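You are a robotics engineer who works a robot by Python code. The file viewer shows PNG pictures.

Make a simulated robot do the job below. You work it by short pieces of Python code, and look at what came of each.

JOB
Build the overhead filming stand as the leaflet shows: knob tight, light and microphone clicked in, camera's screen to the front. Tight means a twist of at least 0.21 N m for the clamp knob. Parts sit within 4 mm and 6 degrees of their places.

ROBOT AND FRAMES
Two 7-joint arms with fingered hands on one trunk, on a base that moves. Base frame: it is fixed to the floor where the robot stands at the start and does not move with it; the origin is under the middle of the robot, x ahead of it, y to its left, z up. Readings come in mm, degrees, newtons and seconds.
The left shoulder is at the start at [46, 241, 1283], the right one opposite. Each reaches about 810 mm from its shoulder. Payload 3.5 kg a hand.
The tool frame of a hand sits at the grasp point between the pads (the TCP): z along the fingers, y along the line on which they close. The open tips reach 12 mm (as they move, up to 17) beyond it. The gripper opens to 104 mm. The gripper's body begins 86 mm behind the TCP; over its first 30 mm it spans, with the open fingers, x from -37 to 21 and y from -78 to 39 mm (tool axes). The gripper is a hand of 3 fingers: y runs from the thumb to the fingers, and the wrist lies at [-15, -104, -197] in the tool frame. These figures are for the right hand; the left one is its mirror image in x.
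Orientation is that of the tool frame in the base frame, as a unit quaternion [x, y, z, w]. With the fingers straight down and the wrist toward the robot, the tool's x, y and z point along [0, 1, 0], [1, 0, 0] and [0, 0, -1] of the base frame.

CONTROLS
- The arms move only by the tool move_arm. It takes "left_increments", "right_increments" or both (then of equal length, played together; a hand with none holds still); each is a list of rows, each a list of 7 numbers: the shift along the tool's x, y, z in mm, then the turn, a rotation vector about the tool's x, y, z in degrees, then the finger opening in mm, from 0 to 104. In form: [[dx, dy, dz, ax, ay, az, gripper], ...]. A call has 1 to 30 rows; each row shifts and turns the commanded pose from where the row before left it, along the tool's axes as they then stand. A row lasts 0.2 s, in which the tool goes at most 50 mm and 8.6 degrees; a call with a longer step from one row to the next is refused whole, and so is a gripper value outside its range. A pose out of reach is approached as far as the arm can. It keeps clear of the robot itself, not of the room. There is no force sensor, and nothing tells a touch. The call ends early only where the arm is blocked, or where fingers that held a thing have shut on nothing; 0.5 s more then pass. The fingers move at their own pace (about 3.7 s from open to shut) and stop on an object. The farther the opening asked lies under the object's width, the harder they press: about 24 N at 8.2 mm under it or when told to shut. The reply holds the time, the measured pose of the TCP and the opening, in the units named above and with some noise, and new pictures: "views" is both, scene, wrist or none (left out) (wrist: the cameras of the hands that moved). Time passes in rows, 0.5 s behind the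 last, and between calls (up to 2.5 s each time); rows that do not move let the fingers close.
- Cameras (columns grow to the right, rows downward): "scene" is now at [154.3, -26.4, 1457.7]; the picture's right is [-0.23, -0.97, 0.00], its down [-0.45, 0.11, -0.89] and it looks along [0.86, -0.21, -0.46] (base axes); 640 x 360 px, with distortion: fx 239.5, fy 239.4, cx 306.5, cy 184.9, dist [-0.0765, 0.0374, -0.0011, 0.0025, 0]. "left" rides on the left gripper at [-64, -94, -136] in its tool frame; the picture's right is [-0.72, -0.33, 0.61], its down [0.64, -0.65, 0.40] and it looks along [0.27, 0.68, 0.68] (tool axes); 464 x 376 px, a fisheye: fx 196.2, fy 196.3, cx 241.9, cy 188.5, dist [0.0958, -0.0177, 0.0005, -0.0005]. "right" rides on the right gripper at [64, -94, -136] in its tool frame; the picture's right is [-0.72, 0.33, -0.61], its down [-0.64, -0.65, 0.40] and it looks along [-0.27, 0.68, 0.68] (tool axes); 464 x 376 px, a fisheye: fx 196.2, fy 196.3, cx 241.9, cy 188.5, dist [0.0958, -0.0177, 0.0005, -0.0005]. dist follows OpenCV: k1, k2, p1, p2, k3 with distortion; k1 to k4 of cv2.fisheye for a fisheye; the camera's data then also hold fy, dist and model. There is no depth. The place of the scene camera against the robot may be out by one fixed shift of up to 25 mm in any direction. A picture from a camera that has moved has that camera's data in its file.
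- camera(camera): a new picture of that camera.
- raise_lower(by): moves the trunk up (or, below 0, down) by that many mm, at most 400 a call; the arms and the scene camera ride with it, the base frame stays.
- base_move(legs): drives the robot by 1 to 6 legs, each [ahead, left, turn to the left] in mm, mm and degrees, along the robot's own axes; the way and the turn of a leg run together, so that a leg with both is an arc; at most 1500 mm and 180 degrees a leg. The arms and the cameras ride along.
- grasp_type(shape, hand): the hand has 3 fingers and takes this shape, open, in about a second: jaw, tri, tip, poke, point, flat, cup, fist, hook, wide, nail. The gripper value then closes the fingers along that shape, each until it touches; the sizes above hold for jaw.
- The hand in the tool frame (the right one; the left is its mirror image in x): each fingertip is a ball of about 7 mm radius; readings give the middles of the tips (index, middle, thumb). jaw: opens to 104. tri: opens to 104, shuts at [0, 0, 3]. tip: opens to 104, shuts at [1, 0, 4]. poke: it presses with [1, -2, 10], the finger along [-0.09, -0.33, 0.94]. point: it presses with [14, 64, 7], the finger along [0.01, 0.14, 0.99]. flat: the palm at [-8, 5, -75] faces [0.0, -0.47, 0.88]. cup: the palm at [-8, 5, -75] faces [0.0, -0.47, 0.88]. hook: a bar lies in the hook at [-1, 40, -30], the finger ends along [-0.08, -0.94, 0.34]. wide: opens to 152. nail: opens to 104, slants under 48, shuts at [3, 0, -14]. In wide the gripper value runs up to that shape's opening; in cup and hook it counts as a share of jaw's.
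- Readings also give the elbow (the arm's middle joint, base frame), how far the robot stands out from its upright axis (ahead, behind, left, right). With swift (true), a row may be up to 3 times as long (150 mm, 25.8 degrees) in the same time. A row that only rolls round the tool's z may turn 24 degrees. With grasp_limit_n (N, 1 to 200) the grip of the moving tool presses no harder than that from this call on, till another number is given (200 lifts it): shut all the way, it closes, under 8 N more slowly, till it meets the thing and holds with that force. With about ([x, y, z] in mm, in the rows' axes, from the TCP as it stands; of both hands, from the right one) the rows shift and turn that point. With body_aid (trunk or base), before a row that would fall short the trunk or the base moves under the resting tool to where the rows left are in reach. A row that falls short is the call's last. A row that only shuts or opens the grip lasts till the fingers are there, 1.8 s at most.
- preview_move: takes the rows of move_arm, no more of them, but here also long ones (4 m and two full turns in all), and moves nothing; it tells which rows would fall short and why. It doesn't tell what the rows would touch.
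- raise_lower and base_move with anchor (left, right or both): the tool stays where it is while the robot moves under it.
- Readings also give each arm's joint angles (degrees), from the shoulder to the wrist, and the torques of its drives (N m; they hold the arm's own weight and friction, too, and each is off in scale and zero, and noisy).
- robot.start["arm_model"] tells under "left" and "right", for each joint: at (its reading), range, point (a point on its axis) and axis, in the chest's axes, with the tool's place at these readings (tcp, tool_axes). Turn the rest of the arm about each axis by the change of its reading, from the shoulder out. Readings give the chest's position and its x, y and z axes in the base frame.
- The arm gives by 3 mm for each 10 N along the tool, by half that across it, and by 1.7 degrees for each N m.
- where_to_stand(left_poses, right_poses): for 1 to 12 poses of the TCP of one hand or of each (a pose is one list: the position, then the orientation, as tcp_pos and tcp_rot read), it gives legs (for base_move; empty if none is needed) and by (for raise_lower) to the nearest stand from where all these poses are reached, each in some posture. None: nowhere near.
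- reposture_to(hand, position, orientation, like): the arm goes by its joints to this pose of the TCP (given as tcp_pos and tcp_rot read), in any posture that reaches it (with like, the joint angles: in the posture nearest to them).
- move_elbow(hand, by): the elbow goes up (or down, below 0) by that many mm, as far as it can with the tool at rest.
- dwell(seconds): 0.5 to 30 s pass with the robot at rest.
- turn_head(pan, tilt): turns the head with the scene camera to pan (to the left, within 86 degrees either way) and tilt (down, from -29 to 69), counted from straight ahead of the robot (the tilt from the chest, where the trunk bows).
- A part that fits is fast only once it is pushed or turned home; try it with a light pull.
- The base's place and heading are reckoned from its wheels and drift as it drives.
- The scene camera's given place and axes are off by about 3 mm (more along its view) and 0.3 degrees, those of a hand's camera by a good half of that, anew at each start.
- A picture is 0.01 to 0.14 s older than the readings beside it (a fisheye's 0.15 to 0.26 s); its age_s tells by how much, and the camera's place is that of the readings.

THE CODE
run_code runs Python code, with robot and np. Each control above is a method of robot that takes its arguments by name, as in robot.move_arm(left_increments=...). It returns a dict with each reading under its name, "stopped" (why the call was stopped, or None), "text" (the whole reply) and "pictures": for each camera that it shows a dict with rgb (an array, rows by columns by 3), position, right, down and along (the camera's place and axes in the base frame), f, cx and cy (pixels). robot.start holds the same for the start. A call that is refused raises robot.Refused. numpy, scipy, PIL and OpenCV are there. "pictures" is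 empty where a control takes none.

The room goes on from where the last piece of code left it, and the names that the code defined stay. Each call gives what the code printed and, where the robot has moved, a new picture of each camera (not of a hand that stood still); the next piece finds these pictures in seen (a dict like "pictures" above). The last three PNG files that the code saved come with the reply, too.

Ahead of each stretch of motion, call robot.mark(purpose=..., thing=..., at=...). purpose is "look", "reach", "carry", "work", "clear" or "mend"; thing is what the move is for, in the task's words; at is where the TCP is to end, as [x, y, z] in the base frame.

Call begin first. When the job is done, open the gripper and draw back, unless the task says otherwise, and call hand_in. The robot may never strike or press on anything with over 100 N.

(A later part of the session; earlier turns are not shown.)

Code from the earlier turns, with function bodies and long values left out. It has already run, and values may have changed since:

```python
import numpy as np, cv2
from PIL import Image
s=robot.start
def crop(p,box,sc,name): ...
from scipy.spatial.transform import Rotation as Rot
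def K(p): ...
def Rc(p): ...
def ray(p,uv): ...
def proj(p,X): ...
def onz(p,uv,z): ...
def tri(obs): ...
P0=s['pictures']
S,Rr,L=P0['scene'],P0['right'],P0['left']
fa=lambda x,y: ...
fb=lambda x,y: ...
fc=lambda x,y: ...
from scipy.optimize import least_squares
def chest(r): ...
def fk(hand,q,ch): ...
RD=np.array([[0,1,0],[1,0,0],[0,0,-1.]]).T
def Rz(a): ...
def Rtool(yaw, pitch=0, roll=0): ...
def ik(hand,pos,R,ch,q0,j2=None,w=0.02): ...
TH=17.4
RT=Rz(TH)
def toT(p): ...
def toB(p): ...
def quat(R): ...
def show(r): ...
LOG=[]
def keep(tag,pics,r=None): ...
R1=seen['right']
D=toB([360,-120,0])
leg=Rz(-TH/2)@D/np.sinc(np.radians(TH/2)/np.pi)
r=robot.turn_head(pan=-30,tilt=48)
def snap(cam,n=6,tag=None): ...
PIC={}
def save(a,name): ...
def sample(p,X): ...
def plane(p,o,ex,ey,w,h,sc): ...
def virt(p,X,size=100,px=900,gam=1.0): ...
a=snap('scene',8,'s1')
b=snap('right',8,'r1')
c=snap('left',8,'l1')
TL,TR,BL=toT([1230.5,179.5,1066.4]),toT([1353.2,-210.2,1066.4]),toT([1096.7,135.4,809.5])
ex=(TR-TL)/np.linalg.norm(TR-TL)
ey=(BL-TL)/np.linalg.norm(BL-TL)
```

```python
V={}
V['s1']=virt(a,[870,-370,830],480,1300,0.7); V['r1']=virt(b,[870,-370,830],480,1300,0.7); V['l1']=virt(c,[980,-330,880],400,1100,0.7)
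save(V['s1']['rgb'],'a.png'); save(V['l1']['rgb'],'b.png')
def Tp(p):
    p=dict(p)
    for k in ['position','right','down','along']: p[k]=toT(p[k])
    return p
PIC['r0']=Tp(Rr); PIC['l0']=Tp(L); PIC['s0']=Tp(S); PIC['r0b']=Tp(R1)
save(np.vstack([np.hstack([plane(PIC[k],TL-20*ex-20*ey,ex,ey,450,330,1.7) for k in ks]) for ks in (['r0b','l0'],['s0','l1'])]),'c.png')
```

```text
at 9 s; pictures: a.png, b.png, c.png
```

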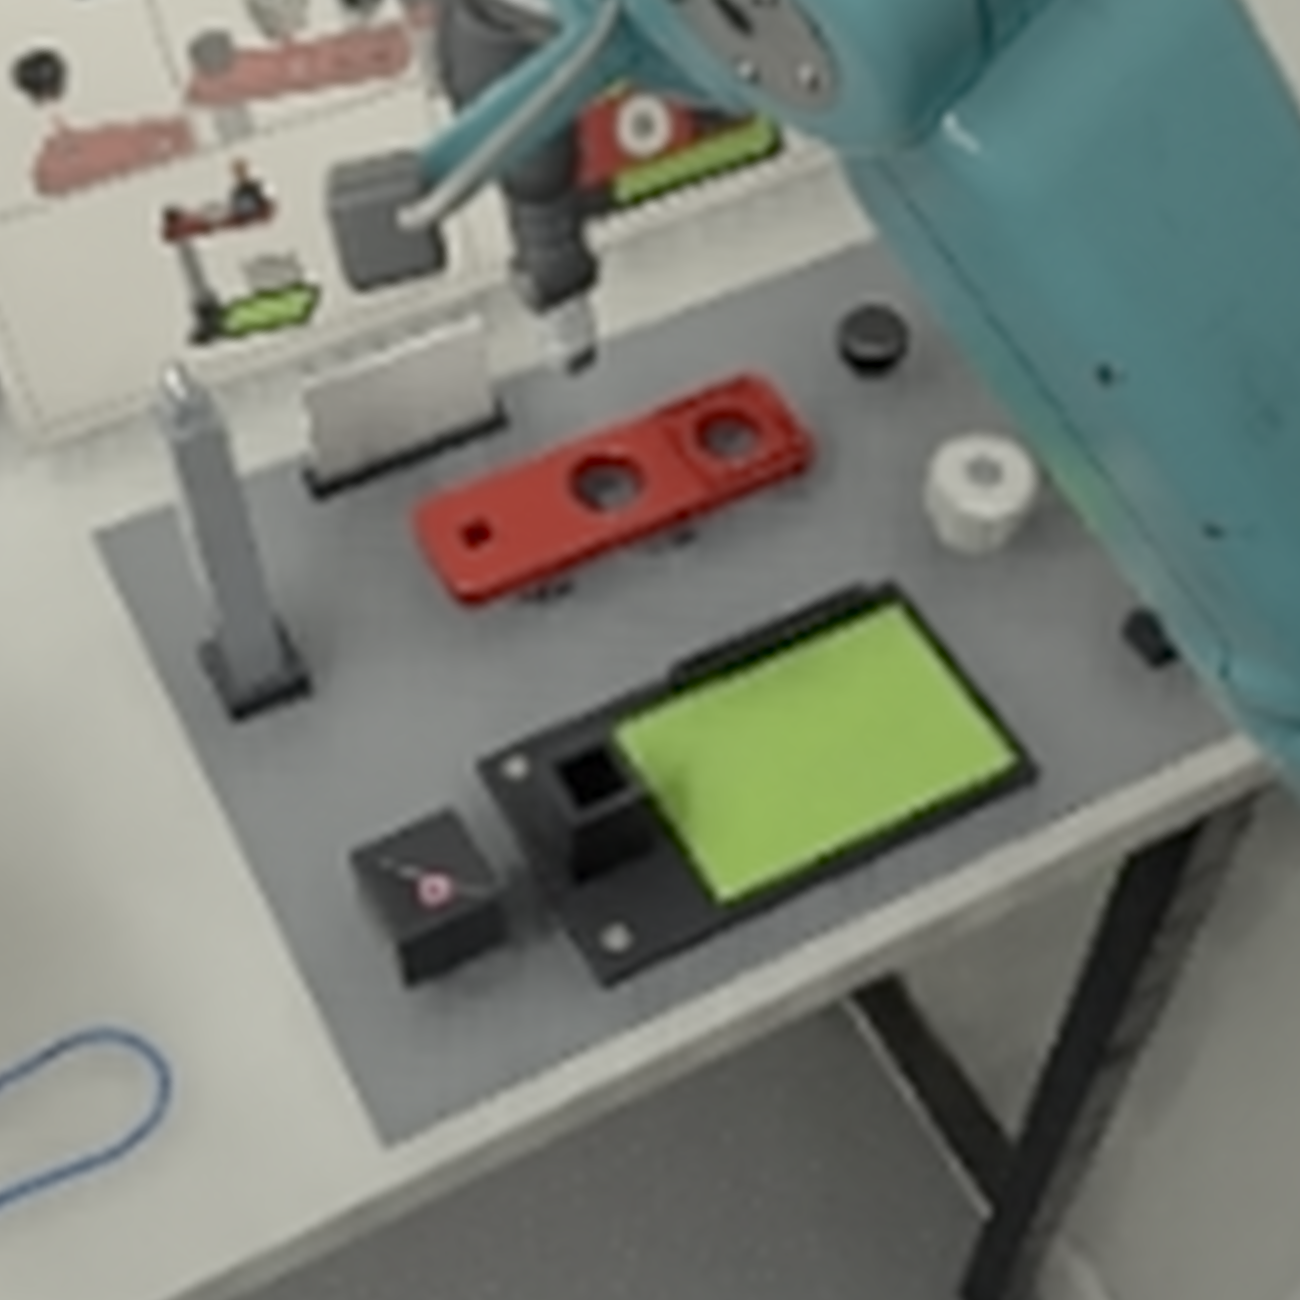

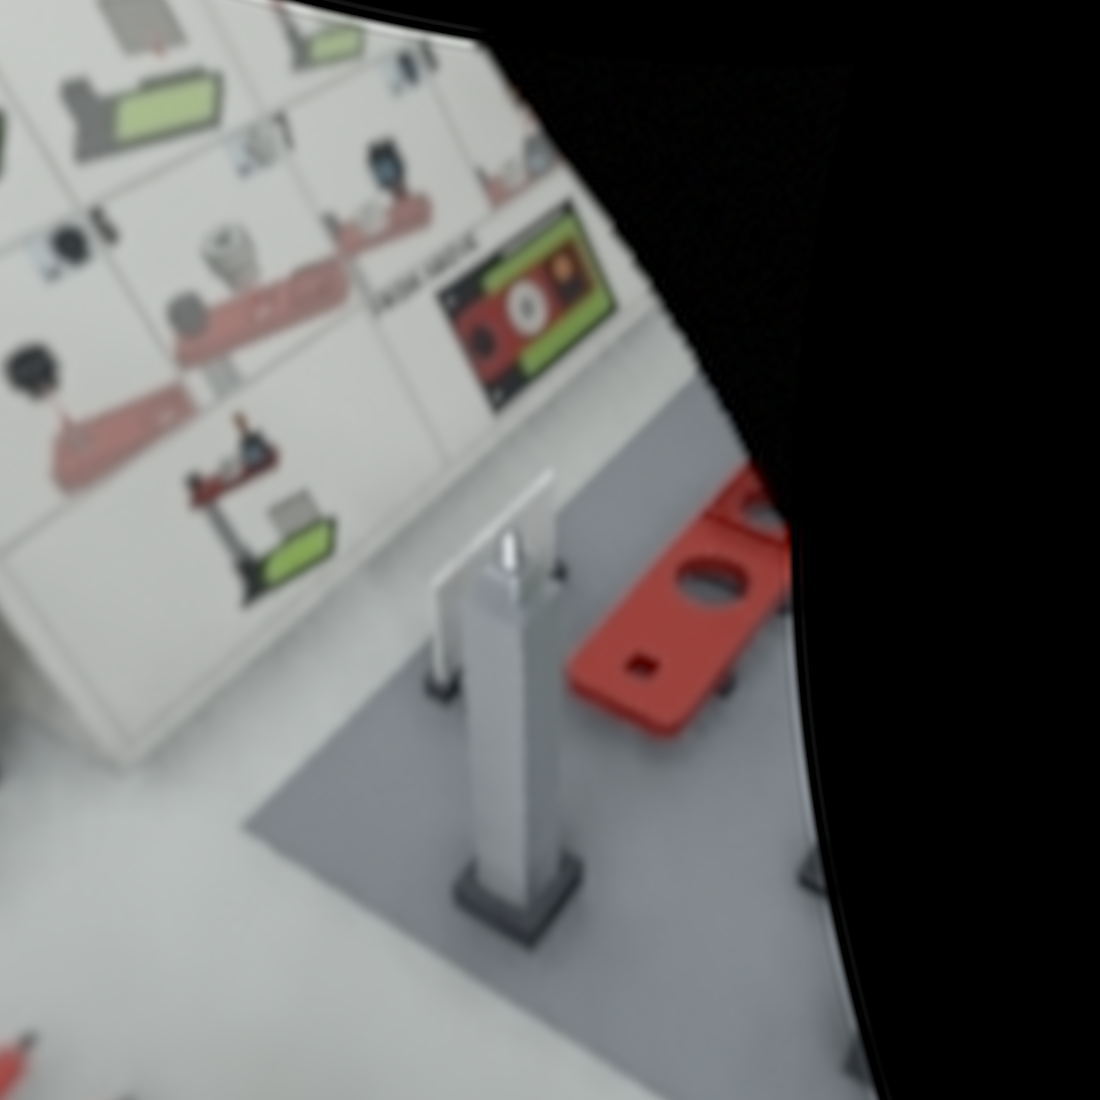

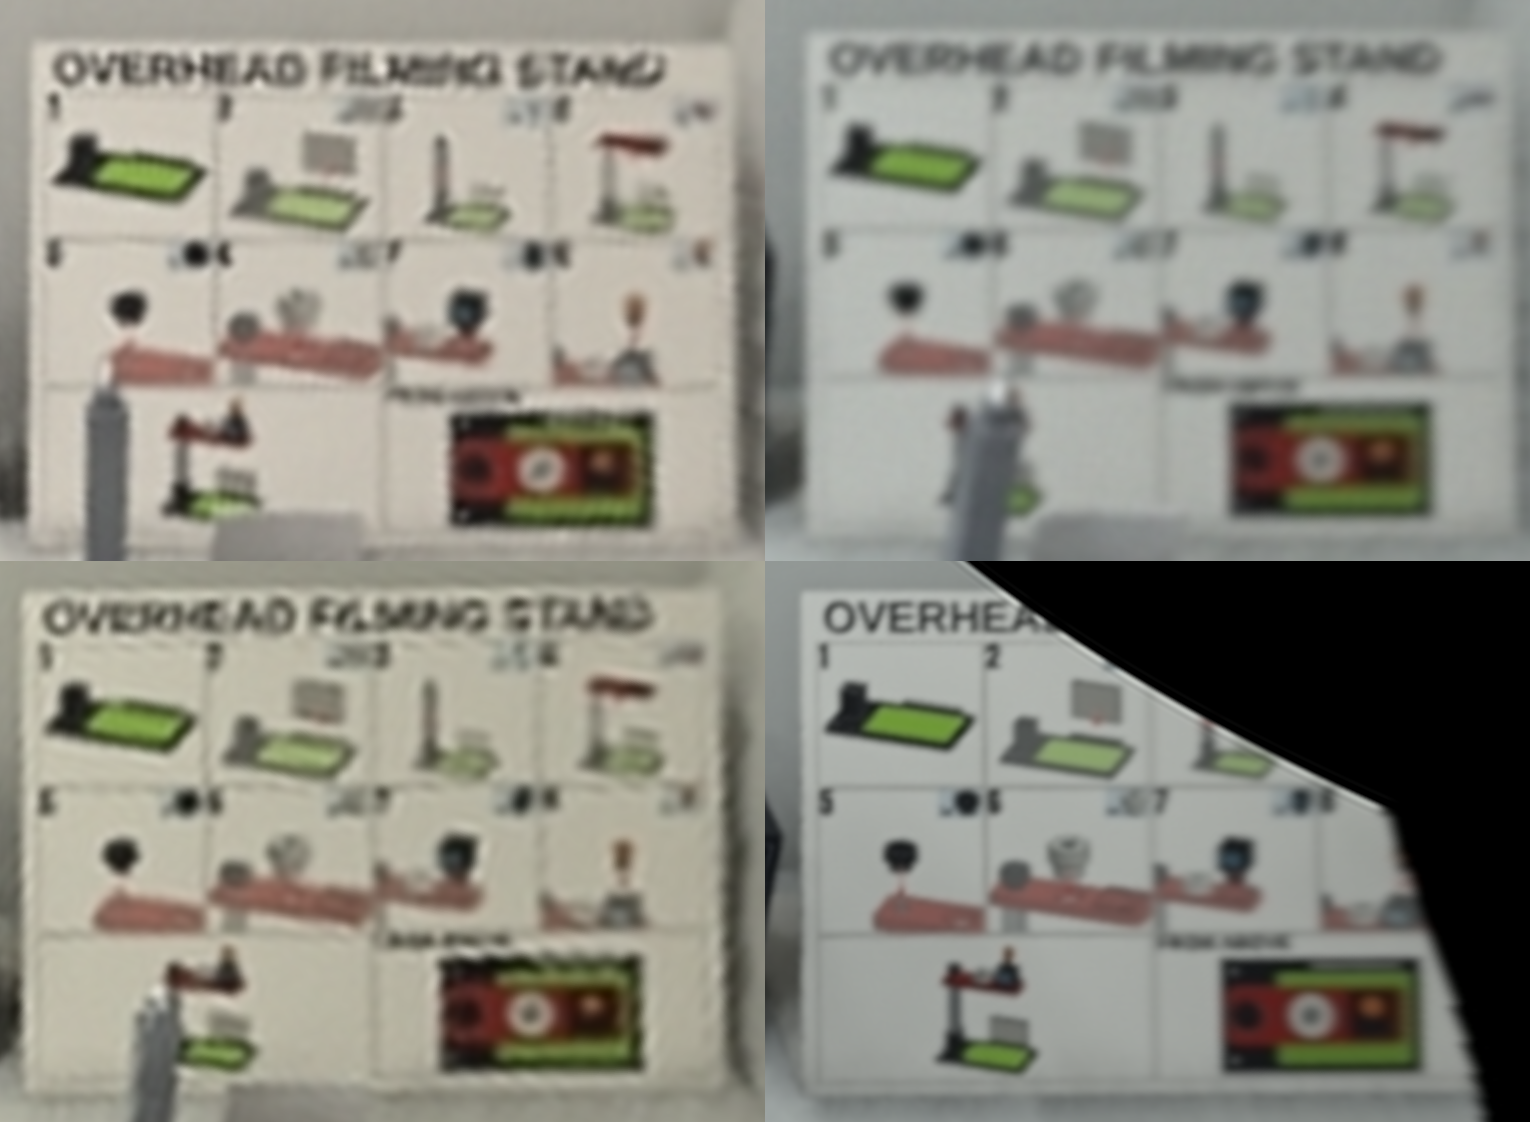

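```python
OB={
'panelTL':{'r1':(266,436),'s1':(301,385),'l1':(433,584)},
'panelTR':{'r1':(439,333),'s1':(480,317),'l1':(553,471)},
'sq':{'r1':(473,555),'s1':(477,532),'l1':(642,665)},
'matBL':{'r1':(79,611),'s1':(91,533),'l1':(241,826)},
'matFL':{'r1':(520,1269),'s1':(390,1149)},
'hole1':{'r1':(591,482),'s1':(606,483),'l1':(712,581)},
'scr1':{'r1':(566,802),'s1':(515,766)},
'scr2':{'r1':(709,981),'s1':(616,937)},
'jack':{'r1':(526,1014),'s1':(434,887)},
'gBL':{'r1':(653,743),'s1':(613,733)},'gFL':{'r1':(806,916),'s1':(724,906)},'gFR':{'r1':(1052,708),'s1':(1019,760)},'gBR':{'r1':(893,558),'s1':(899,601)},
'light':{'r1':(954,414),'s1':(983,470)},
'knob':{'r1':(807,283),'s1':(874,333)},
'postholdFL':{'r1':(265,799),'s1':(236,721),'l1':(530,948)},
'sock':{'r1':(663,835),'s1':(592,774)},
'stud':{'r1':(73,486),'s1':(172,370),'l1':(510,533)},
}
for k,o in OB.items(): 
    print(k,tri([(V[v],uv) for v,uv in o.items()]), tri([(V[v],o[v]) for v in ('r1','l1')]) if 'l1' in o else '')
```

```text
panelTL (array([1010.1, -298.3,  872.6]), [[-12.2, -1.3], [11.2, 4.8], [-1.0, -1.5]]) (array([1013.1, -302.5,  866.1]), [[-0.6, -1.4], [0.7, 1.2]])
panelTR (array([1007. , -371.7,  878. ]), [[-12.2, -0.3], [10.7, 4.8], [-0.0, -2.9]]) (array([1011.3, -378.2,  869.9]), [[-0.2, -0.5], [0.2, 0.4]])
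sq (array([ 942.7, -337.1,  836.4]), [[-10.0, 0.6], [8.7, 4.1], [0.0, -3.3]]) (array([ 945.2, -342. ,  828.4]), [[0.0, 0.1], [-0.1, -0.1]])
matBL (array([1030.6, -207.3,  813.8]), [[-7.8, -1.0], [7.7, 4.0], [-1.6, -1.1]]) (array([1032.3, -209. ,  809.2]), [[-0.3, -0.8], [0.5, 0.8]])
matFL (array([ 737.8, -212.7,  821.4]), [[-11.1, 3.2], [10.6, -0.2]]) 
hole1 (array([ 942.1, -391.9,  836.6]), [[-10.9, -0.1], [8.7, 3.8], [1.4, -2.6]]) (array([ 945.5, -399.1,  827. ]), [[-0.3, -0.9], [0.5, 0.8]])
scr1 (array([ 840. , -305.8,  839.3]), [[-10.8, 4.5], [11.0, -2.3]]) 
scr2 (array([ 764.7, -306.7,  838.5]), [[-10.0, 5.3], [10.3, -3.1]]) 
jack (array([ 785.8, -255.2,  878.6]), [[-14.4, 4.4], [13.1, -0.9]]) 
gBL (array([ 838.4, -342.5,  837.8]), [[-8.7, 5.4], [9.3, -3.7]]) 
gFL (array([ 761.1, -345.1,  834.3]), [[-9.0, 6.2], [9.7, -4.5]]) 
gFR (array([ 760.4, -458.7,  844.6]), [[-3.5, 4.5], [3.9, -4.1]]) 
gBR (array([ 837.2, -456.5,  847.4]), [[-2.1, 3.1], [2.4, -2.8]]) 
light (array([ 860.4, -503.6,  871.1]), [[-0.9, 2.2], [1.0, -2.0]]) 
knob (array([ 945.3, -508.8,  864.9]), [[-0.4, 2.2], [0.6, -2.1]]) 
postholdFL (array([ 917. , -226.1,  815.9]), [[-9.9, -1.8], [7.7, 5.4], [0.5, -2.2]]) (array([ 918.3, -228.2,  809.1]), [[-0.6, -1.7], [1.2, 1.7]])
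sock (array([ 800.9, -316.7,  880.4]), [[-10.1, 5.5], [9.9, -3.3]]) 
stud (array([ 932.4, -241. ,  979.1]), [[-14.7, 1.6], [12.5, 1.9], [-3.1, -0.2]]) (array([ 933.4, -243.7,  976.3]), [[-0.2, -0.4], [0.2, 0.4]])
at 9 s; pictures: none, as the robot has not moved
```

```python
from scipy.spatial.transform import Slerp
def meas(r,h='right'): return toT(r[h+'_tcp_pos']), RT.T@Rot.from_quat(r[h+'_tcp_rot']).as_matrix()
def ypr(R):
    e=Rot.from_matrix(R@RD.T).as_euler('ZYX',degrees=True); return np.array([e[0],-e[1],e[2]])
CMD={h:[*meas(r,h),104.] for h in ('right','left')}; LAST=r
def st(r,h='right'):
    p,R=meas(r,h)
    print('stop:',r['stopped'],'t',r['clock'],'tcp',p.round(1),'ypr',ypr(R).round(1),'err',(p-CMD[h][0]).round(1),'open',r[h+'_opening'],'tips',r[h+'_fingertips'])
    print('   q',r[h+'_joint angles'],'tau',r[h+'_joint torques'],'elbow',toT(r[h+'_elbow']).round(),'out',r['stands out'],'chestz',r['chest position'][2])
def path(wps,h='right',v=35.,w=7.,ease=True,blend=30.):
    """wps: list of (pos,R,opening); corners rounded; returns poses per row"""
    P=[CMD[h][0]]; Rs=[CMD[h][1]]; G=[CMD[h][2]]
    for p,R,g in wps:
        P.append(P[-1] if p is None else np.array(p,float)); Rs.append(Rs[-1] if R is None else R); G.append(G[-1] if g is None else g)
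    P=np.array(P); RR=Rot.from_matrix(Rs)
    d=[max(np.linalg.norm(P[i+1]-P[i])/v,np.degrees((RR[i].inv()*RR[i+1]).magnitude())/w,1e-3) for i in range(len(P)-1)]
    t=np.r_[0,np.cumsum(d)]; Ltot=t[-1]
    n=max(1,int(np.ceil(Ltot+(1 if ease and Ltot>1.5 else 0)-1e-6)))
    sp=np.ones(n)
    if ease and Ltot>1.5: sp[0]=sp[-1]=0.5
    ss=np.clip(np.cumsum(sp)/sp.sum()*Ltot,0,Ltot)
    pos=lambda x:np.array([np.interp(x,t,P[:,k]) for k in range(3)])
    out=[]; sl=Slerp(t,RR)
    for x in ss:
        b=min(blend/v,x,Ltot-x)
        p=np.mean([pos(y) for y in np.linspace(x-b,x+b,9)],0)
        out.append((p,sl(x).as_matrix(),float(np.interp(x,t,G))))
    return out
def rows_of(poses,h):
    p0,R0=CMD[h][:2]; rows=[]
    for p,R,g in poses:
        rows.append([*map(float,R0.T@(p-p0)),*map(float,Rot.from_matrix(R0.T@R).as_rotvec(degrees=True)),float(g)]); p0,R0=p,R
    return rows
def play(poses,h='right',quiet=False,**kw):
    global LAST
    for i in range(0,len(poses),30):
        ch=poses[i:i+30]
        r=robot.move_arm(**{h+'_increments':rows_of(ch,h)},**kw); LAST=r
        CMD[h]=list(ch[-1])
        if r['stopped']:
            print(r['text']); st(r,h); CMD[h][:2]=meas(r,h); return r
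    if not quiet: st(r,h)
    return r
def go(wps,h='right',v=35.,w=7.,blend=30.,ease=True,**kw): return play(path(wps,h,v,w,ease,blend),h,**kw)
def mark(purpose,thing,at): robot.mark(purpose=purpose,thing=thing,at=toB(at).round(1).tolist())
_snap=snap
def snap(cam,n=6,tag=None):
    p=_snap(cam,n,tag); h='left' if cam=='left' else 'right'
    p['tcp'],p['Rt']=meas(LAST,h); p['cmd']=[np.copy(x) for x in CMD[h]]; p['r']={k:v for k,v in LAST.items() if k!='pictures'}
    return p
mark('reach','backdrop panel',[1012,-342,860])
r=go([([945,-340,960],Rtool(0),45)])
p=snap('right',8,'r2'); print(p['Rt'].T@(p['position']-p['tcp']), p['Rt'].T@Rc(p))
V['r2']=virt(p,[930,-380,830],420,1300,0.7); save(V['r2']['rgb'],'a.png')
save(plane(p,TL-20*ex-20*ey,ex,ey,450,330,3),'b.png')
```

```text
stop: None t 10.9 tcp [ 946.6 -339.1  960.9] ypr [ 0.  -0.1 -0.1] err [1.6 0.9 0.9] open 46.9 tips [[6.0, 28.2, 3.7], [-10.6, 28.6, 3.2], [-0.1, -32.7, 3.2]]
   q [39.9, 16.0, -20.8, 87.3, 14.8, -80.5, 19.1] tau [13.3, 1.3, 2.36, 3.27, 0.09, 0.44, 0.01] elbow [ 591. -436. 1059.] out [657.0, 240.0, 327.0, 381.0] chestz 1284.1
[  64.71  -95.16 -134.42] [[-0.72 -0.64 -0.27]
 [ 0.33 -0.65  0.68]
 [-0.61  0.41  0.68]]
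at 11 s; pictures: scene, right, a.png, b.png
```

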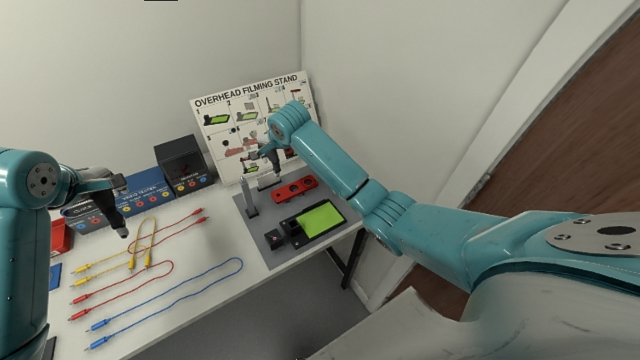

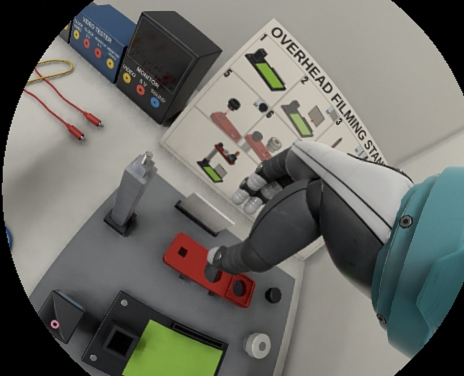

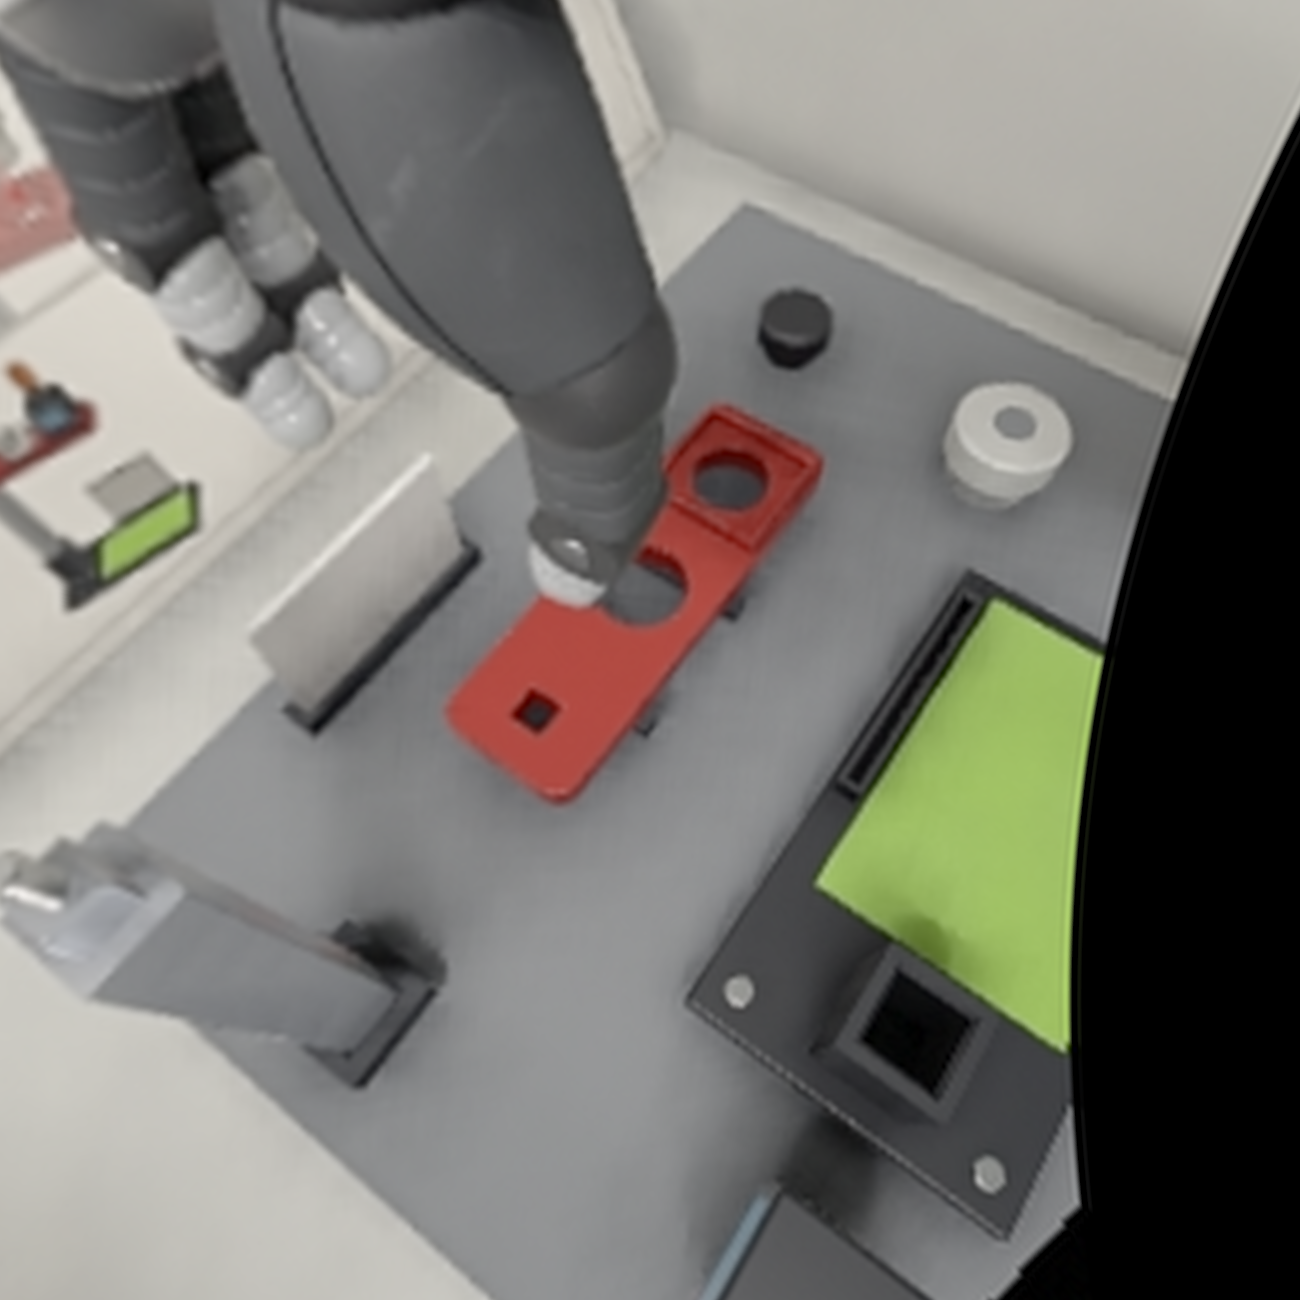

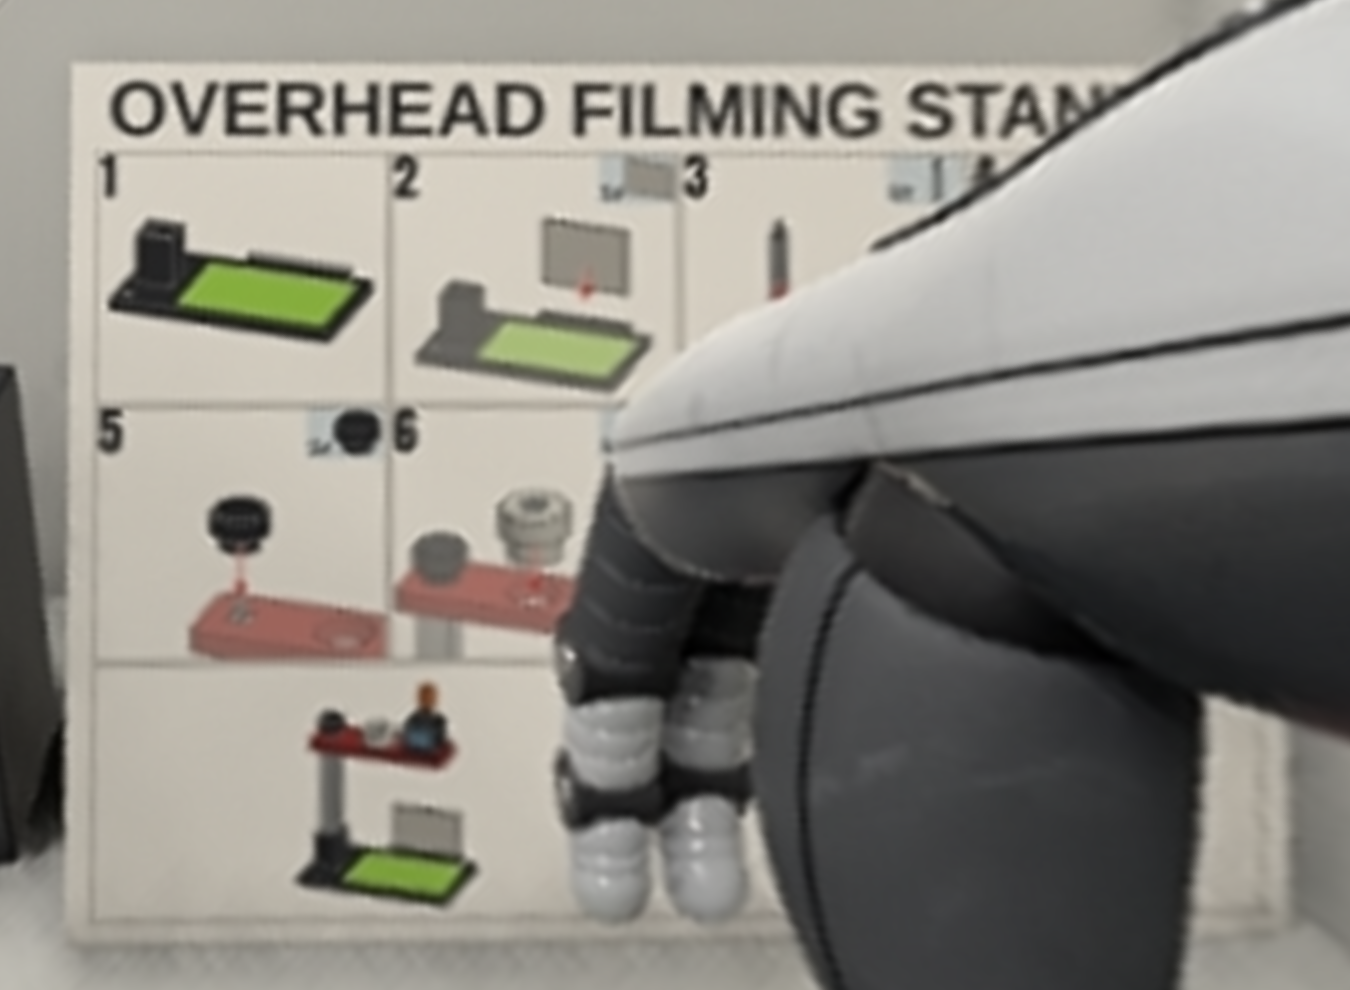

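```python
for k in ['r0','r0b','r1','r2']: print(k,PIC[k]['position'])
p=snap('right',8,'r2b'); print(p['position'],p['Rt'].T@(p['position']-p['tcp']), toT(seen['right']['position']))
for tag,k,pp,rr in LOG:
    if k=='right':
        t,R=meas(rr); q=Tp(pp); print(tag,R.T@(q['position']-t),(R.T@Rc(q)).round(4).tolist())
print((p['Rt'].T@Rc(p)).round(4).tolist())
print(np.abs(p['rgb']-PIC['r2']['rgb']).mean())
add={'panelTL':(250,631),'panelTR':(430,455),'sq':(536,711),'scr1':(739,991),'scr2':(990,1174),'gBL':(814,884),'gBR':(992,598),'light':(1014,422),'knob':(796,319),'postholdFL':(360,1088),'sock':(918,1034)}
for k,uv in add.items():
    OB[k]['r2']=uv; print(k,tri([(V[v],uv) for v,uv in OB[k].items() if v!='s1']),tri([(V[v],uv) for v,uv in OB[k].items() if v[0]=='r'])[0])
def ortho(p,c,w,h,sc=6,gam=0.7,grid=10):
    """top view at height c[2]; up = +u, left = +v"""
    im=plane(p,[c[0]+h/2,c[1]+w/2,c[2]],[0,-1,0],[-1,0,0],w,h,sc)
    im=np.ascontiguousarray((255*(np.clip(im,0,255)/255)**gam).astype(np.uint8))
    if grid:
        us=np.arange(np.ceil((c[0]-h/2)/grid)*grid,c[0]+h/2,grid); vs=np.arange(np.ceil((c[1]-w/2)/grid)*grid,c[1]+w/2,grid)
        for u in us:
            y=int(round((c[0]+h/2-u)*sc)); cv2.putText(im,'%d'%u,(0,y+4),0,0.4,(255,255,0),1)
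            for v in vs: cv2.drawMarker(im,(int(round((c[1]+w/2-v)*sc)),y),(0,255,255),0,5,1)
        for v in vs: cv2.putText(im,'%d'%v,(int((c[1]+w/2-v)*sc)-18,10),0,0.4,(255,255,0),1)
    return im
save(np.vstack([ortho(PIC[k],[835,-390,827],220,70) for k in ('r1','r2')]),'a.png')
```

```text
r0 [ 227.   -305.25 1219.9 ]
r0b [ 315.91 -240.26 1196.4 ]
r1 [ 727.26 -257.57 1197.8 ]
r2 [ 851.67 -274.23 1095.4 ]
[ 851.67 -274.23 1095.4 ] [  64.71  -95.16 -134.42] [ 851.67 -274.23 1095.4 ]
start [  65.   -95.3 -136. ] [[-0.72, -0.64, -0.2681], [0.3265, -0.6534, 0.683], [-0.6123, 0.4042, 0.6794]]
repost [  65.19  -93.05 -135.27] [[-0.7193, -0.6402, -0.2697], [0.3254, -0.6535, 0.6834], [-0.6138, 0.4038, 0.6784]]
[[-0.7192, -0.641, -0.2681], [0.3257, -0.6518, 0.6848], [-0.6137, 0.4052, 0.6776]]
2.459728559091465
panelTL (array([1013.7, -302.9,  865.5]), [[0.3, -2.1], [0.4, 1.0], [-0.4, 1.5]]) [1018.7 -303.7  858.9]
panelTR (array([1011.3, -377.8,  870.2]), [[-1.3, -0.7], [-0.5, 0.2], [2.4, 0.3]]) [1017.4 -380.9  862.6]
sq (array([ 945.9, -342.2,  827.9]), [[-0.3, -0.7], [-1.3, -0.4], [2.1, 1.3]]) [ 948.4 -343.3  823.1]
scr1 (array([ 848.5, -313.9,  809. ]), [[-0.0, 0.0], [0.0, -0.0]]) [ 848.5 -313.9  809. ]
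scr2 (array([ 767.2, -315.2,  808. ]), [[1.3, -1.1], [-1.1, 1.9]]) [ 767.2 -315.2  808. ]
gBL (array([ 847.3, -353.7,  807.9]), [[0.4, -0.4], [-0.3, 0.6]]) [ 847.3 -353.7  807.9]
gBR (array([ 850.2, -480.6,  806.5]), [[-0.7, 1.5], [0.4, -1.8]]) [ 850.2 -480.6  806.5]
light (array([ 878.2, -536.6,  828.6]), [[-0.1, 0.2], [0.0, -0.2]]) [ 878.2 -536.6  828.6]
knob (array([ 977.6, -546.1,  815.6]), [[-0.3, 2.2], [-0.1, -2.4]]) [ 977.6 -546.1  815.6]
postholdFL (array([ 919.3, -228.6,  807.7]), [[0.0, -3.2], [-0.7, 1.4], [1.8, 2.7]]) [ 922.1 -227.4  799.6]
sock (array([ 807.6, -326.3,  849.1]), [[0.3, -0.3], [-0.3, 0.5]]) [ 807.6 -326.3  849.1]
at 11 s; pictures: a.png
```

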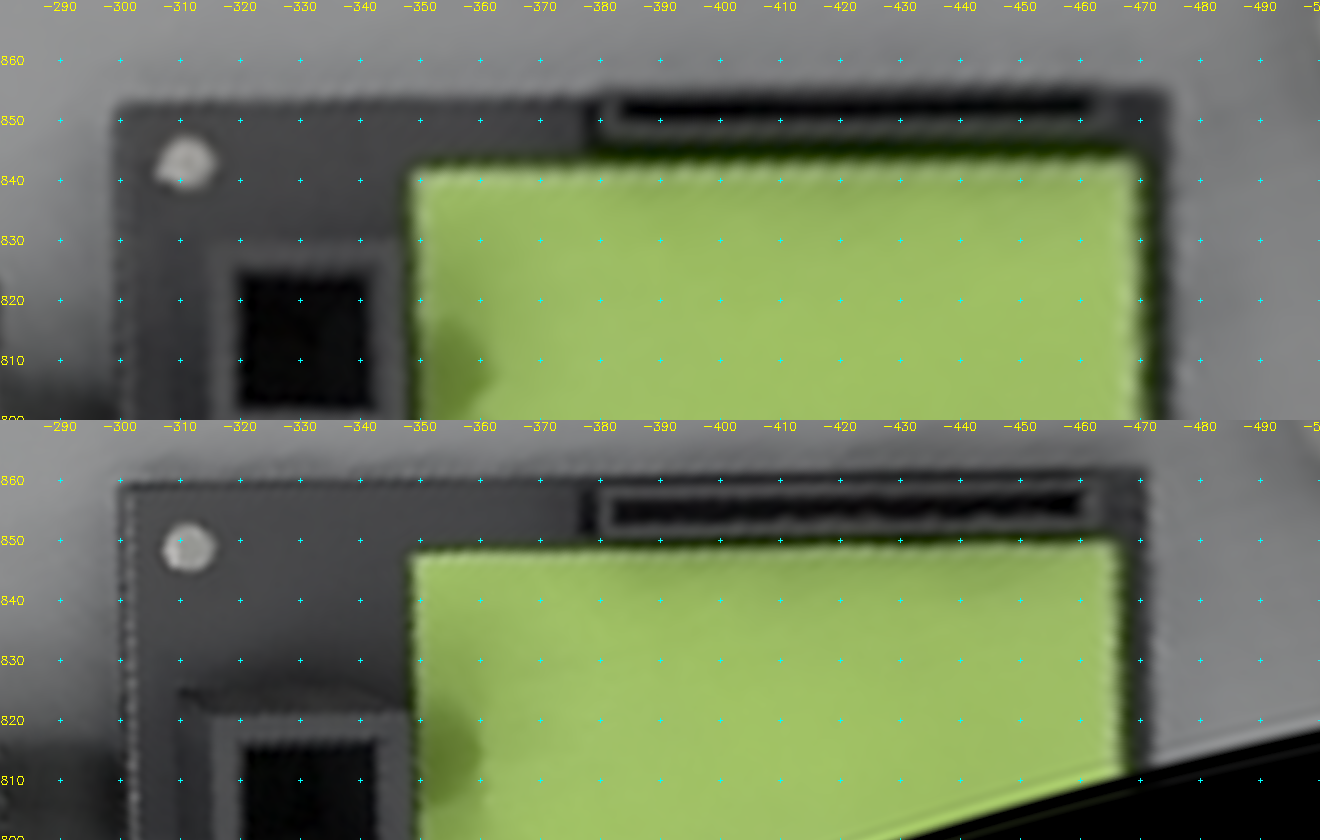

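```python
from scipy.ndimage import map_coordinates, gaussian_filter
from scipy.optimize import minimize
def rays(p,UV):
    UV=np.atleast_2d(UV).astype(float)
    if p['model']!='fisheye': return np.array([ray(p,uv)[1] for uv in UV])
    xd=(UV[:,0]-p['cx'])/p['f']; yd=(UV[:,1]-p['cy'])/p['fy']; td=np.maximum(np.hypot(xd,yd),1e-9); k=p['dist']; t=td.copy()
    for _ in range(12): t-=(t*(1+k[0]*t**2+k[1]*t**4+k[2]*t**6+k[3]*t**8)-td)/(1+3*k[0]*t**2+5*k[1]*t**4+7*k[2]*t**6+9*k[3]*t**8)
    return np.stack([np.sin(t)*xd/td,np.sin(t)*yd/td,np.cos(t)],1)@Rc(p).T
def onplane(p,UV,X,n):
    d=rays(p,UV); return p['position']+d*(((np.array(X)-p['position'])@n)/(d@n))[:,None]
def blurred(p,sig):
    key='_b%.1f'%sig
    if key not in p: p[key]=cv2.GaussianBlur(np.asarray(p['rgb'],np.float32),(0,0),float('%.1f'%sig))
    return p[key]
def samp(im,uv): return np.stack([map_coordinates(im[...,c],[uv[...,1],uv[...,0]],order=1,mode='nearest') for c in range(3)],-1)
def match(lm,p,rng=5):
    ref=PIC[lm['ref']]; X=lm['X']; n=lm['n']
    sc=np.linalg.norm(X-p['position'])/np.linalg.norm(X-ref['position'])
    h=lm['h']; g=np.linspace(-h,h,17); G=np.array([(x,y) for x in g for y in g if x*x+y*y<=h*h*1.01])
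    W=onplane(ref,lm['uv']+G,X,n); W0=onplane(ref,lm['uv'],X,n)
    c=proj(p,X)[0]; U=proj(p,W)-proj(p,W0)[0]+c
    if U[:,0].min()<3 or U[:,0].max()>460 or U[:,1].min()<2 or U[:,1].max()>373 or np.hypot(*(U-[242,188.5]).T).max()>236: return None
    T=samp(blurred(ref,0.8*max(sc,1)),lm['uv']+G); T=T-T.mean(0); T/=np.linalg.norm(T)
    im=blurred(p,0.8*max(1/sc,1))
    def ncc(D):
        I=samp(im,U[None]+D[:,None]); I=I-I.mean(1,keepdims=True); return (I*T).sum((1,2))/(np.sqrt((I*I).sum((1,2)))+1e-6)
    best=np.zeros(2)
    for R_,stp in ((rng,1),(1,.25),(.25,.05)):
        g=np.arange(-R_,R_+1e-6,stp); D=best+np.array([(x,y) for x in g for y in g]); v=ncc(D); best=D[v.argmax()]
    if np.abs(best).max()>rng+.5: return None
    return c+best,v.max()
LM={}
UP=np.array([0,0,1.]); nl=np.cross(ex,ey); nl/=np.linalg.norm(nl)
def addlm(name,ref,X,n=UP,h=5,grp=None):
    X=np.array(X,float); uv=proj(PIC[ref],X)[0]; LM[name]=dict(ref=ref,X=X,n=np.array(n,float),h=h,uv=uv,obs={ref:uv},grp=grp,live=True)
for k,z,grp in [('scr1',815,'scr'),('scr2',815,'scr'),('gBL',813,'green'),('gBR',813,'green'),('light',833,None)]: addlm(k,'r2',onz(V['r2'],OB[k]['r2'],z),grp=grp)
for k,z,grp in [('gFL',813,'green'),('gFR',813,'green'),('matBL',806,'mat'),('matFL',806,'mat'),('jack',862,None)]: addlm(k,'r1',onz(V['r1'],OB[k]['r1'],z),grp=grp,h=4 if k[0]=='g' else 5)
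addlm('matBR','r2',onz(V['r2'],(747,203),806),grp='mat')
O=TL-20*ex-20*ey
for i,(x,y) in enumerate([(135,112),(300,112),(520,112),(600,112),(850,112),(110,178),(405,178),(696,178),(160,250),(190,295),(335,320),(585,255),(460,305),(110,430),(240,525),(358,430),(405,430),(440,560),(535,525),(215,625),(330,735),(425,715),(330,865),(440,875)]):
    addlm('lf%d'%i,'r2',O+x/3*ex+y/3*ey,nl,7,'leaf')
for i,(x,y) in enumerate([(830,520),(825,722),(825,880),(850,798),(760,565)]): addlm('lg%d'%i,'r1',O+x/3*ex+y/3*ey,nl,6,'leaf')
for i,(u2,u1,ul) in enumerate([((129,77),(120,138),(290.5,153.5)),((141,90),(130,147.5),(302,142)),((154.5,102.5),(141,156),(314,131.5)),((76.5,34.5),(78,93),None),((87,43.5),(86,104),None),((98.5,53),(95,113),None),((110,62.5),(107,123.5),None),((79,134),(88.5,179),None),((97,121.5),(98.5,169),None)]):
    X,e=tri([(PIC['r2'],u2),(PIC['r1'],u1)]+([(PIC['l1'],ul)] if ul else [])); print(X,e); addlm('jk%d'%i,'r2',X,[1,0,0] if i<7 else UP,6)
VIEWS=[]; HAND={}
def addview(tag,rng=5,thr=0.93,verbose=True):
    p=PIC[tag]
    if 'pos0' not in p: p['pos0']=p['position'].copy(); p['R0']=Rc(p)
    if tag not in VIEWS: VIEWS.append(tag)
    out=[]
    for k,lm in LM.items():
        if lm['ref']==tag or not (lm['live'] or tag in lm['obs']): continue
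        m=match(lm,p,rng)
        if m and m[1]>thr: lm['obs'][tag]=m[0]; out.append('%s%s'%(k,(m[0]-proj(p,lm['X'])[0]).round(1)))
        else: lm['obs'].pop(tag,None)
    if verbose: print(tag,len(out),' '.join(out))
for t in ['r2','r1','l1']: addview(t)
```

```text
[1124.1  -71.2  842. ] [[-1.5, 0.7], [0.4, 0.3], [-0.7, -0.8]]
[1122.4 -109.2  842.7] [[-0.4, -0.3], [0.5, 0.2], [-0.0, 0.2]]
[1120.3 -146.6  845.3] [[0.0, -0.8], [-0.1, 0.7], [-0.2, -0.1]]
[1157.6  144.2  817. ] [[1.7, -2.8], [-1.4, 2.2]]
[1156.6   98.3  813.6] [[1.0, -1.5], [-0.8, 1.1]]
[1163.9   60.5  807.1] [[0.8, -1.2], [-0.6, 0.9]]
[1133.8  -10.6  836.1] [[0.8, -1.2], [-0.6, 0.9]]
[997.1 -97.5 797.4] [[0.0, -0.2], [-0.0, 0.1]]
[1049.2  -85.6  781.4] [[0.1, -0.7], [-0.1, 0.5]]
r2 0 
r1 37 scr1[-0.6  0.8] scr2[-1.1  1.6] gBL[-0.6  0.6] gBR[0.3 1. ] light[0.3 0.6] matBR[0.8 0.6] lf0[ 0.4 -1.8] lf1[ 0.7 -1.5] lf2[ 1.  -1.3] lf3[ 1.1 -1.1] lf5[ 0.3 -1.8] lf6[ 0.7 -1.3] lf8[ 0.2 -1.4] lf9[ 0.2 -1.4] lf10[ 0.5 -1.2] lf11[ 1.1 -0.9] lf12[ 0.7 -0.9] lf13[ 0.1 -1.2] lf14[ 0.1 -0.9] lf15[ 0.2 -1.1] lf16[ 0.3 -0.9] lf17[ 0.3 -0.6] lf18[ 0.4 -0.7] lf19[-0.1 -0.8] lf20[-0.1 -0.5] lf21[ 0.1 -0.3] lf22[-0.2 -0.4] lf23[ 0.1 -0.2] jk0[-0.3 -0.8] jk1[-0.4 -0.8] jk2[-0.6 -0.9] jk3[3. 2.] jk4[2.8 1.8] jk5[3.2 2. ] jk6[ 0.5 -0.2] jk7[ 0.  -0.9] jk8[ 1.7 -0.4]
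l1 31 matBL[ 0.5 -0.4] lf0[-1.8 -0.4] lf1[-1.8 -0.7] lf5[-1.6 -0.4] lf6[-1.4 -0.8] lf8[-1.2 -0.4] lf9[-1.2 -0.6] lf10[-1.1 -0.6] lf11[-1.1 -0.9] lf12[-0.8 -0.6] lf13[-0.9 -0.4] lf14[-0.5 -0.5] lf15[-0.7 -0.6] lf16[-0.7 -0.6] lf17[-0.1 -0.5] lf18[-0.2 -0.9] lf19[-0.1 -0.8] lf20[ 0.1 -0.5] lf21[ 0.1 -0.2] lf22[ 0.2 -0.5] lf23[ 0.2 -0.4] lg0[0.1 0.2] lg1[ 0.4 -0.1] lg2[ 0.4 -0.5] lg3[ 0.4 -0.3] lg4[0.1 0.1] jk0[ 0.6 -1.1] jk1[ 0.1 -0.6] jk2[-0.5 -0.2] jk5[-1.1  2.1] jk6[ 3.1 -3.1]
at 11 s; pictures: none, as the robot has not moved
```

```python
for k in ['jk3','jk4','jk5','jk6']: LM.pop(k)
from scipy.sparse import lil_matrix
HE={'r':np.zeros(6),'l':np.zeros(6),'s':np.zeros(6)}
def setpose(p,c):
    R=p['R0']@Rot.from_rotvec(np.radians(c[:3])).as_matrix()
    p['position']=p['pos0']+p['R0']@c[3:]; p['right'],p['down'],p['along']=R.T.copy()
def projc(p,c):
    r=np.maximum(np.hypot(c[:,0],c[:,1]),1e-9); t=np.arctan2(r,c[:,2]); k=p['dist']
    td=t*(1+k[0]*t**2+k[1]*t**4+k[2]*t**6+k[3]*t**8)
    return np.stack([p['cx']+p['f']*td*c[:,0]/r,p['cy']+p['fy']*td*c[:,1]/r],1)
INTR={'r':np.zeros(4),'l':np.zeros(4)}
def setintr(p,d):
    p['f']=196.2+d[0]; p['fy']=196.3+d[0]; p['cx']=241.9+d[1]; p['cy']=188.5+d[2]; p['dist']=np.array([0.0958+d[3]/100,-0.0177,0.0005,-0.0005])
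def BA(sv=(0.08,0.7),sh=(0.2,1.5),si=(0.3,0.4,0.4,0.1),spx=0.15,verbose=True):
    ks=[k for k in LM if len(LM[k]['obs'])>=2]; nv=len(VIEWS)
    x0=np.r_[HE['r'],HE['l'],INTR['r'],INTR['l'],np.concatenate([PIC[t].get('c',np.zeros(6)) for t in VIEWS]),np.concatenate([LM[k]['X'] for k in ks])]
    idx={t:[i for i,k in enumerate(ks) if t in LM[k]['obs']] for t in VIEWS}; uv={t:np.array([LM[ks[i]]['obs'][t] for i in idx[t]]).reshape(-1,2) for t in VIEWS}
    grp={}
    for i,k in enumerate(ks):
        if LM[k]['grp']: grp.setdefault(LM[k]['grp'],[]).append(i)
    def f(x,rep=False):
        he={'r':x[:6],'l':x[6:12]}; it={'r':x[12:16],'l':x[16:20]}; C=x[20:20+6*nv].reshape(-1,6); X=x[20+6*nv:].reshape(-1,3)
        e=[x[:12]/np.tile(np.repeat(sh,3),2),x[12:20]/np.tile(si,2)]
        for j,t in enumerate(VIEWS):
            p=PIC[t]; c=C[j]+he[t[0]]; R=p['R0']@cv2.Rodrigues(np.radians(c[:3]))[0]; setintr(p,it[t[0]])
            d=projc(p,(X[idx[t]]-p['pos0']-p['R0']@c[3:])@R)-uv[t]
            if rep: print(t,len(d),'rms %.2f'%np.sqrt((d**2).mean()),C[j],[ks[idx[t][i]] for i in np.where(np.hypot(*d.T)>0.5)[0]])
            d=d.ravel()/spx; e.append(np.sign(d)*np.sqrt(4*np.log1p(d*d/4))); e.append(C[j]/np.repeat(sv,3)/p.get('loose',1))
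        for g,I in grp.items():
            Y=X[I]-X[I].mean(0)
            if g=='leaf': e.append((Y[:,0]-Y[:,1:]@np.linalg.lstsq(Y[:,1:],Y[:,0],rcond=None)[0])/0.1)
            else: e.append(Y[:,2]/0.15)
        return np.concatenate(e)
    sol=least_squares(f,x0,method='lm',max_nfev=40*len(x0),xtol=1e-6,ftol=1e-5); x=sol.x; f(x,verbose)
    cov=np.linalg.inv(sol.jac.T@sol.jac); sd=np.sqrt(np.diag(cov))
    HE['r'],HE['l'],INTR['r'],INTR['l']=x[:6],x[6:12],x[12:16],x[16:20]
    for j,t in enumerate(VIEWS): PIC[t]['c']=x[20+6*j:26+6*j]; setpose(PIC[t],PIC[t]['c']+HE[t[0]])
    for i,k in enumerate(ks): LM[k]['X']=x[20+6*nv+3*i:23+6*nv+3*i]; LM[k]['sd']=sd[20+6*nv+3*i:23+6*nv+3*i]
    print('HE',HE['r'],sd[:6],HE['l'],'intr',INTR,'cost',round(sol.cost,1))
BA()
for t in VIEWS: addview(t,2,verbose=False)
BA()
for k,l in LM.items():
    if k[0]!='l' or k=='light': print(k,l['X'],l.get('sd'),list(l['obs']))
```

```text
r2 33 rms 0.05 [-0.01 -0.    0.02  0.41 -0.19 -0.32] []
r1 39 rms 0.07 [-0.01  0.02 -0.02 -0.27  0.43  0.37] []
l1 29 rms 0.07 [-0.02 -0.01 -0.01 -0.19  0.21 -0.02] []
HE [-0.17  0.07 -0.02  0.68  1.08  0.24] [0.15 0.15 0.14 1.33 1.23 1.21] [-0.13 -0.05 -0.05 -0.89  0.98 -0.09] intr {'r': array([ 0.07, -0.14, -0.14, -0.05]), 'l': array([-0.02,  0.07, -0.19, -0.01])} cost 19.2
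r2 33 rms 0.05 [-0.02 -0.    0.02  0.42 -0.2  -0.3 ] []
r1 39 rms 0.07 [-0.01  0.02 -0.02 -0.28  0.42  0.38] []
l1 30 rms 0.07 [-0.02 -0.01 -0.01 -0.19  0.22 -0.05] []
HE [-0.18  0.09 -0.02  0.66  0.99  0.34] [0.15 0.15 0.14 1.32 1.23 1.21] [-0.14 -0.05 -0.06 -0.85  1.01 -0.21] intr {'r': array([ 0.07, -0.13, -0.14, -0.04]), 'l': array([-0.03,  0.08, -0.18, -0.01])} cost 20.1
scr1 [ 847.76 -316.55  807.06] [1.58 1.68 2.28] ['r2', 'r1']
scr2 [ 765.87 -317.96  807.05] [1.5  1.69 2.28] ['r2', 'r1']
gBL [ 846.42 -356.53  806.62] [1.59 1.8  2.34] ['r2', 'r1']
gBR [ 848.72 -482.7   806.61] [1.73 2.41 2.35] ['r2', 'r1']
light [ 876.8  -539.59  828.62] [1.85 2.77 2.46] ['r2', 'r1']
gFL [ 762.74 -354.11  813.  ] None ['r1']
gFR [ 763.79 -479.05  813.  ] None ['r1']
matBL [1040.09 -211.27  796.24] [2.31 1.61 2.54] ['r1', 'l1']
matFL [ 736.84 -214.07  806.  ] None ['r1']
jack [ 787.3  -259.06  862.  ] None ['r1']
matBR [1043.94 -617.78  796.22] [2.66 3.55 2.54] ['r2', 'r1']
jk0 [1128.43  -71.19  837.39] [2.74 1.78 2.41] ['r2', 'r1', 'l1']
jk1 [1128.62 -108.47  836.33] [2.72 1.71 2.4 ] ['r2', 'r1', 'l1']
jk2 [1129.28 -145.37  836.44] [2.71 1.66 2.39] ['r2', 'r1', 'l1']
jk7 [ 996.82 -100.51  797.86] [2.25 1.84 2.84] ['r2', 'r1']
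jk8 [1037.12  -99.94  800.53] [2.24 1.66 2.44] ['r2', 'r1', 'l1']
at 11 s; pictures: none, as the robot has not moved
```

```python
def orig(tag):
    p={k:v for k,v in PIC[tag].items() if k[0]!='_'}; setpose(p,np.zeros(6)); setintr(p,np.zeros(4)); return p
RAW={k:{v:proj(orig(v),V[v]['position']+100*ray(V[v],uv)[1])[0] for v,uv in o.items() if v!='s1'} for k,o in OB.items()}
def T3(k): return tri([(PIC[v],uv) for v,uv in RAW[k].items()])
for k in RAW:
    if len(RAW[k])>1: print(k,T3(k))
```

```text
panelTL (array([1019.5, -307. ,  856.5]), [[0.2, -0.1], [0.0, 0.1], [-0.1, 0.1]])
panelTR (array([1017.6, -384.6,  860.7]), [[0.1, -0.2], [-0.1, 0.0], [-0.1, 0.3]])
sq (array([ 949.2, -347.2,  818.7]), [[-0.1, 0.0], [-0.1, -0.1], [0.0, 0.1]])
matBL (array([1039.7, -211.3,  797. ]), [[-0.0, 0.0], [-0.0, -0.0]])
hole1 (array([ 949.5, -405.7,  817.2]), [[0.1, -0.1], [0.1, 0.1]])
scr1 (array([ 847.7, -316.6,  807.7]), [[-0.1, -0.1], [0.2, 0.1]])
scr2 (array([ 766.2, -317.5,  807.9]), [[0.2, 0.1], [-0.2, -0.1]])
gBL (array([ 846.4, -356.6,  806.6]), [[0.0, 0.0], [-0.0, -0.0]])
gBR (array([ 848.9, -483.8,  805.8]), [[-0.3, 0.0], [0.4, 0.0]])
light (array([ 876.8, -540. ,  828.2]), [[0.1, -0.0], [-0.1, 0.0]])
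knob (array([ 977. , -550.7,  814. ]), [[-0.2, 0.1], [0.3, -0.1]])
postholdFL (array([ 921.4, -230.3,  799.5]), [[-0.0, -0.2], [-0.0, 0.0], [0.1, 0.3]])
sock (array([ 806.6, -328.7,  848.5]), [[-0.0, -0.0], [0.1, 0.0]])
stud (array([ 936.7, -246.3,  971. ]), [[-0.0, 0.0], [-0.0, -0.0]])
at 11 s; pictures: none, as the robot has not moved
```

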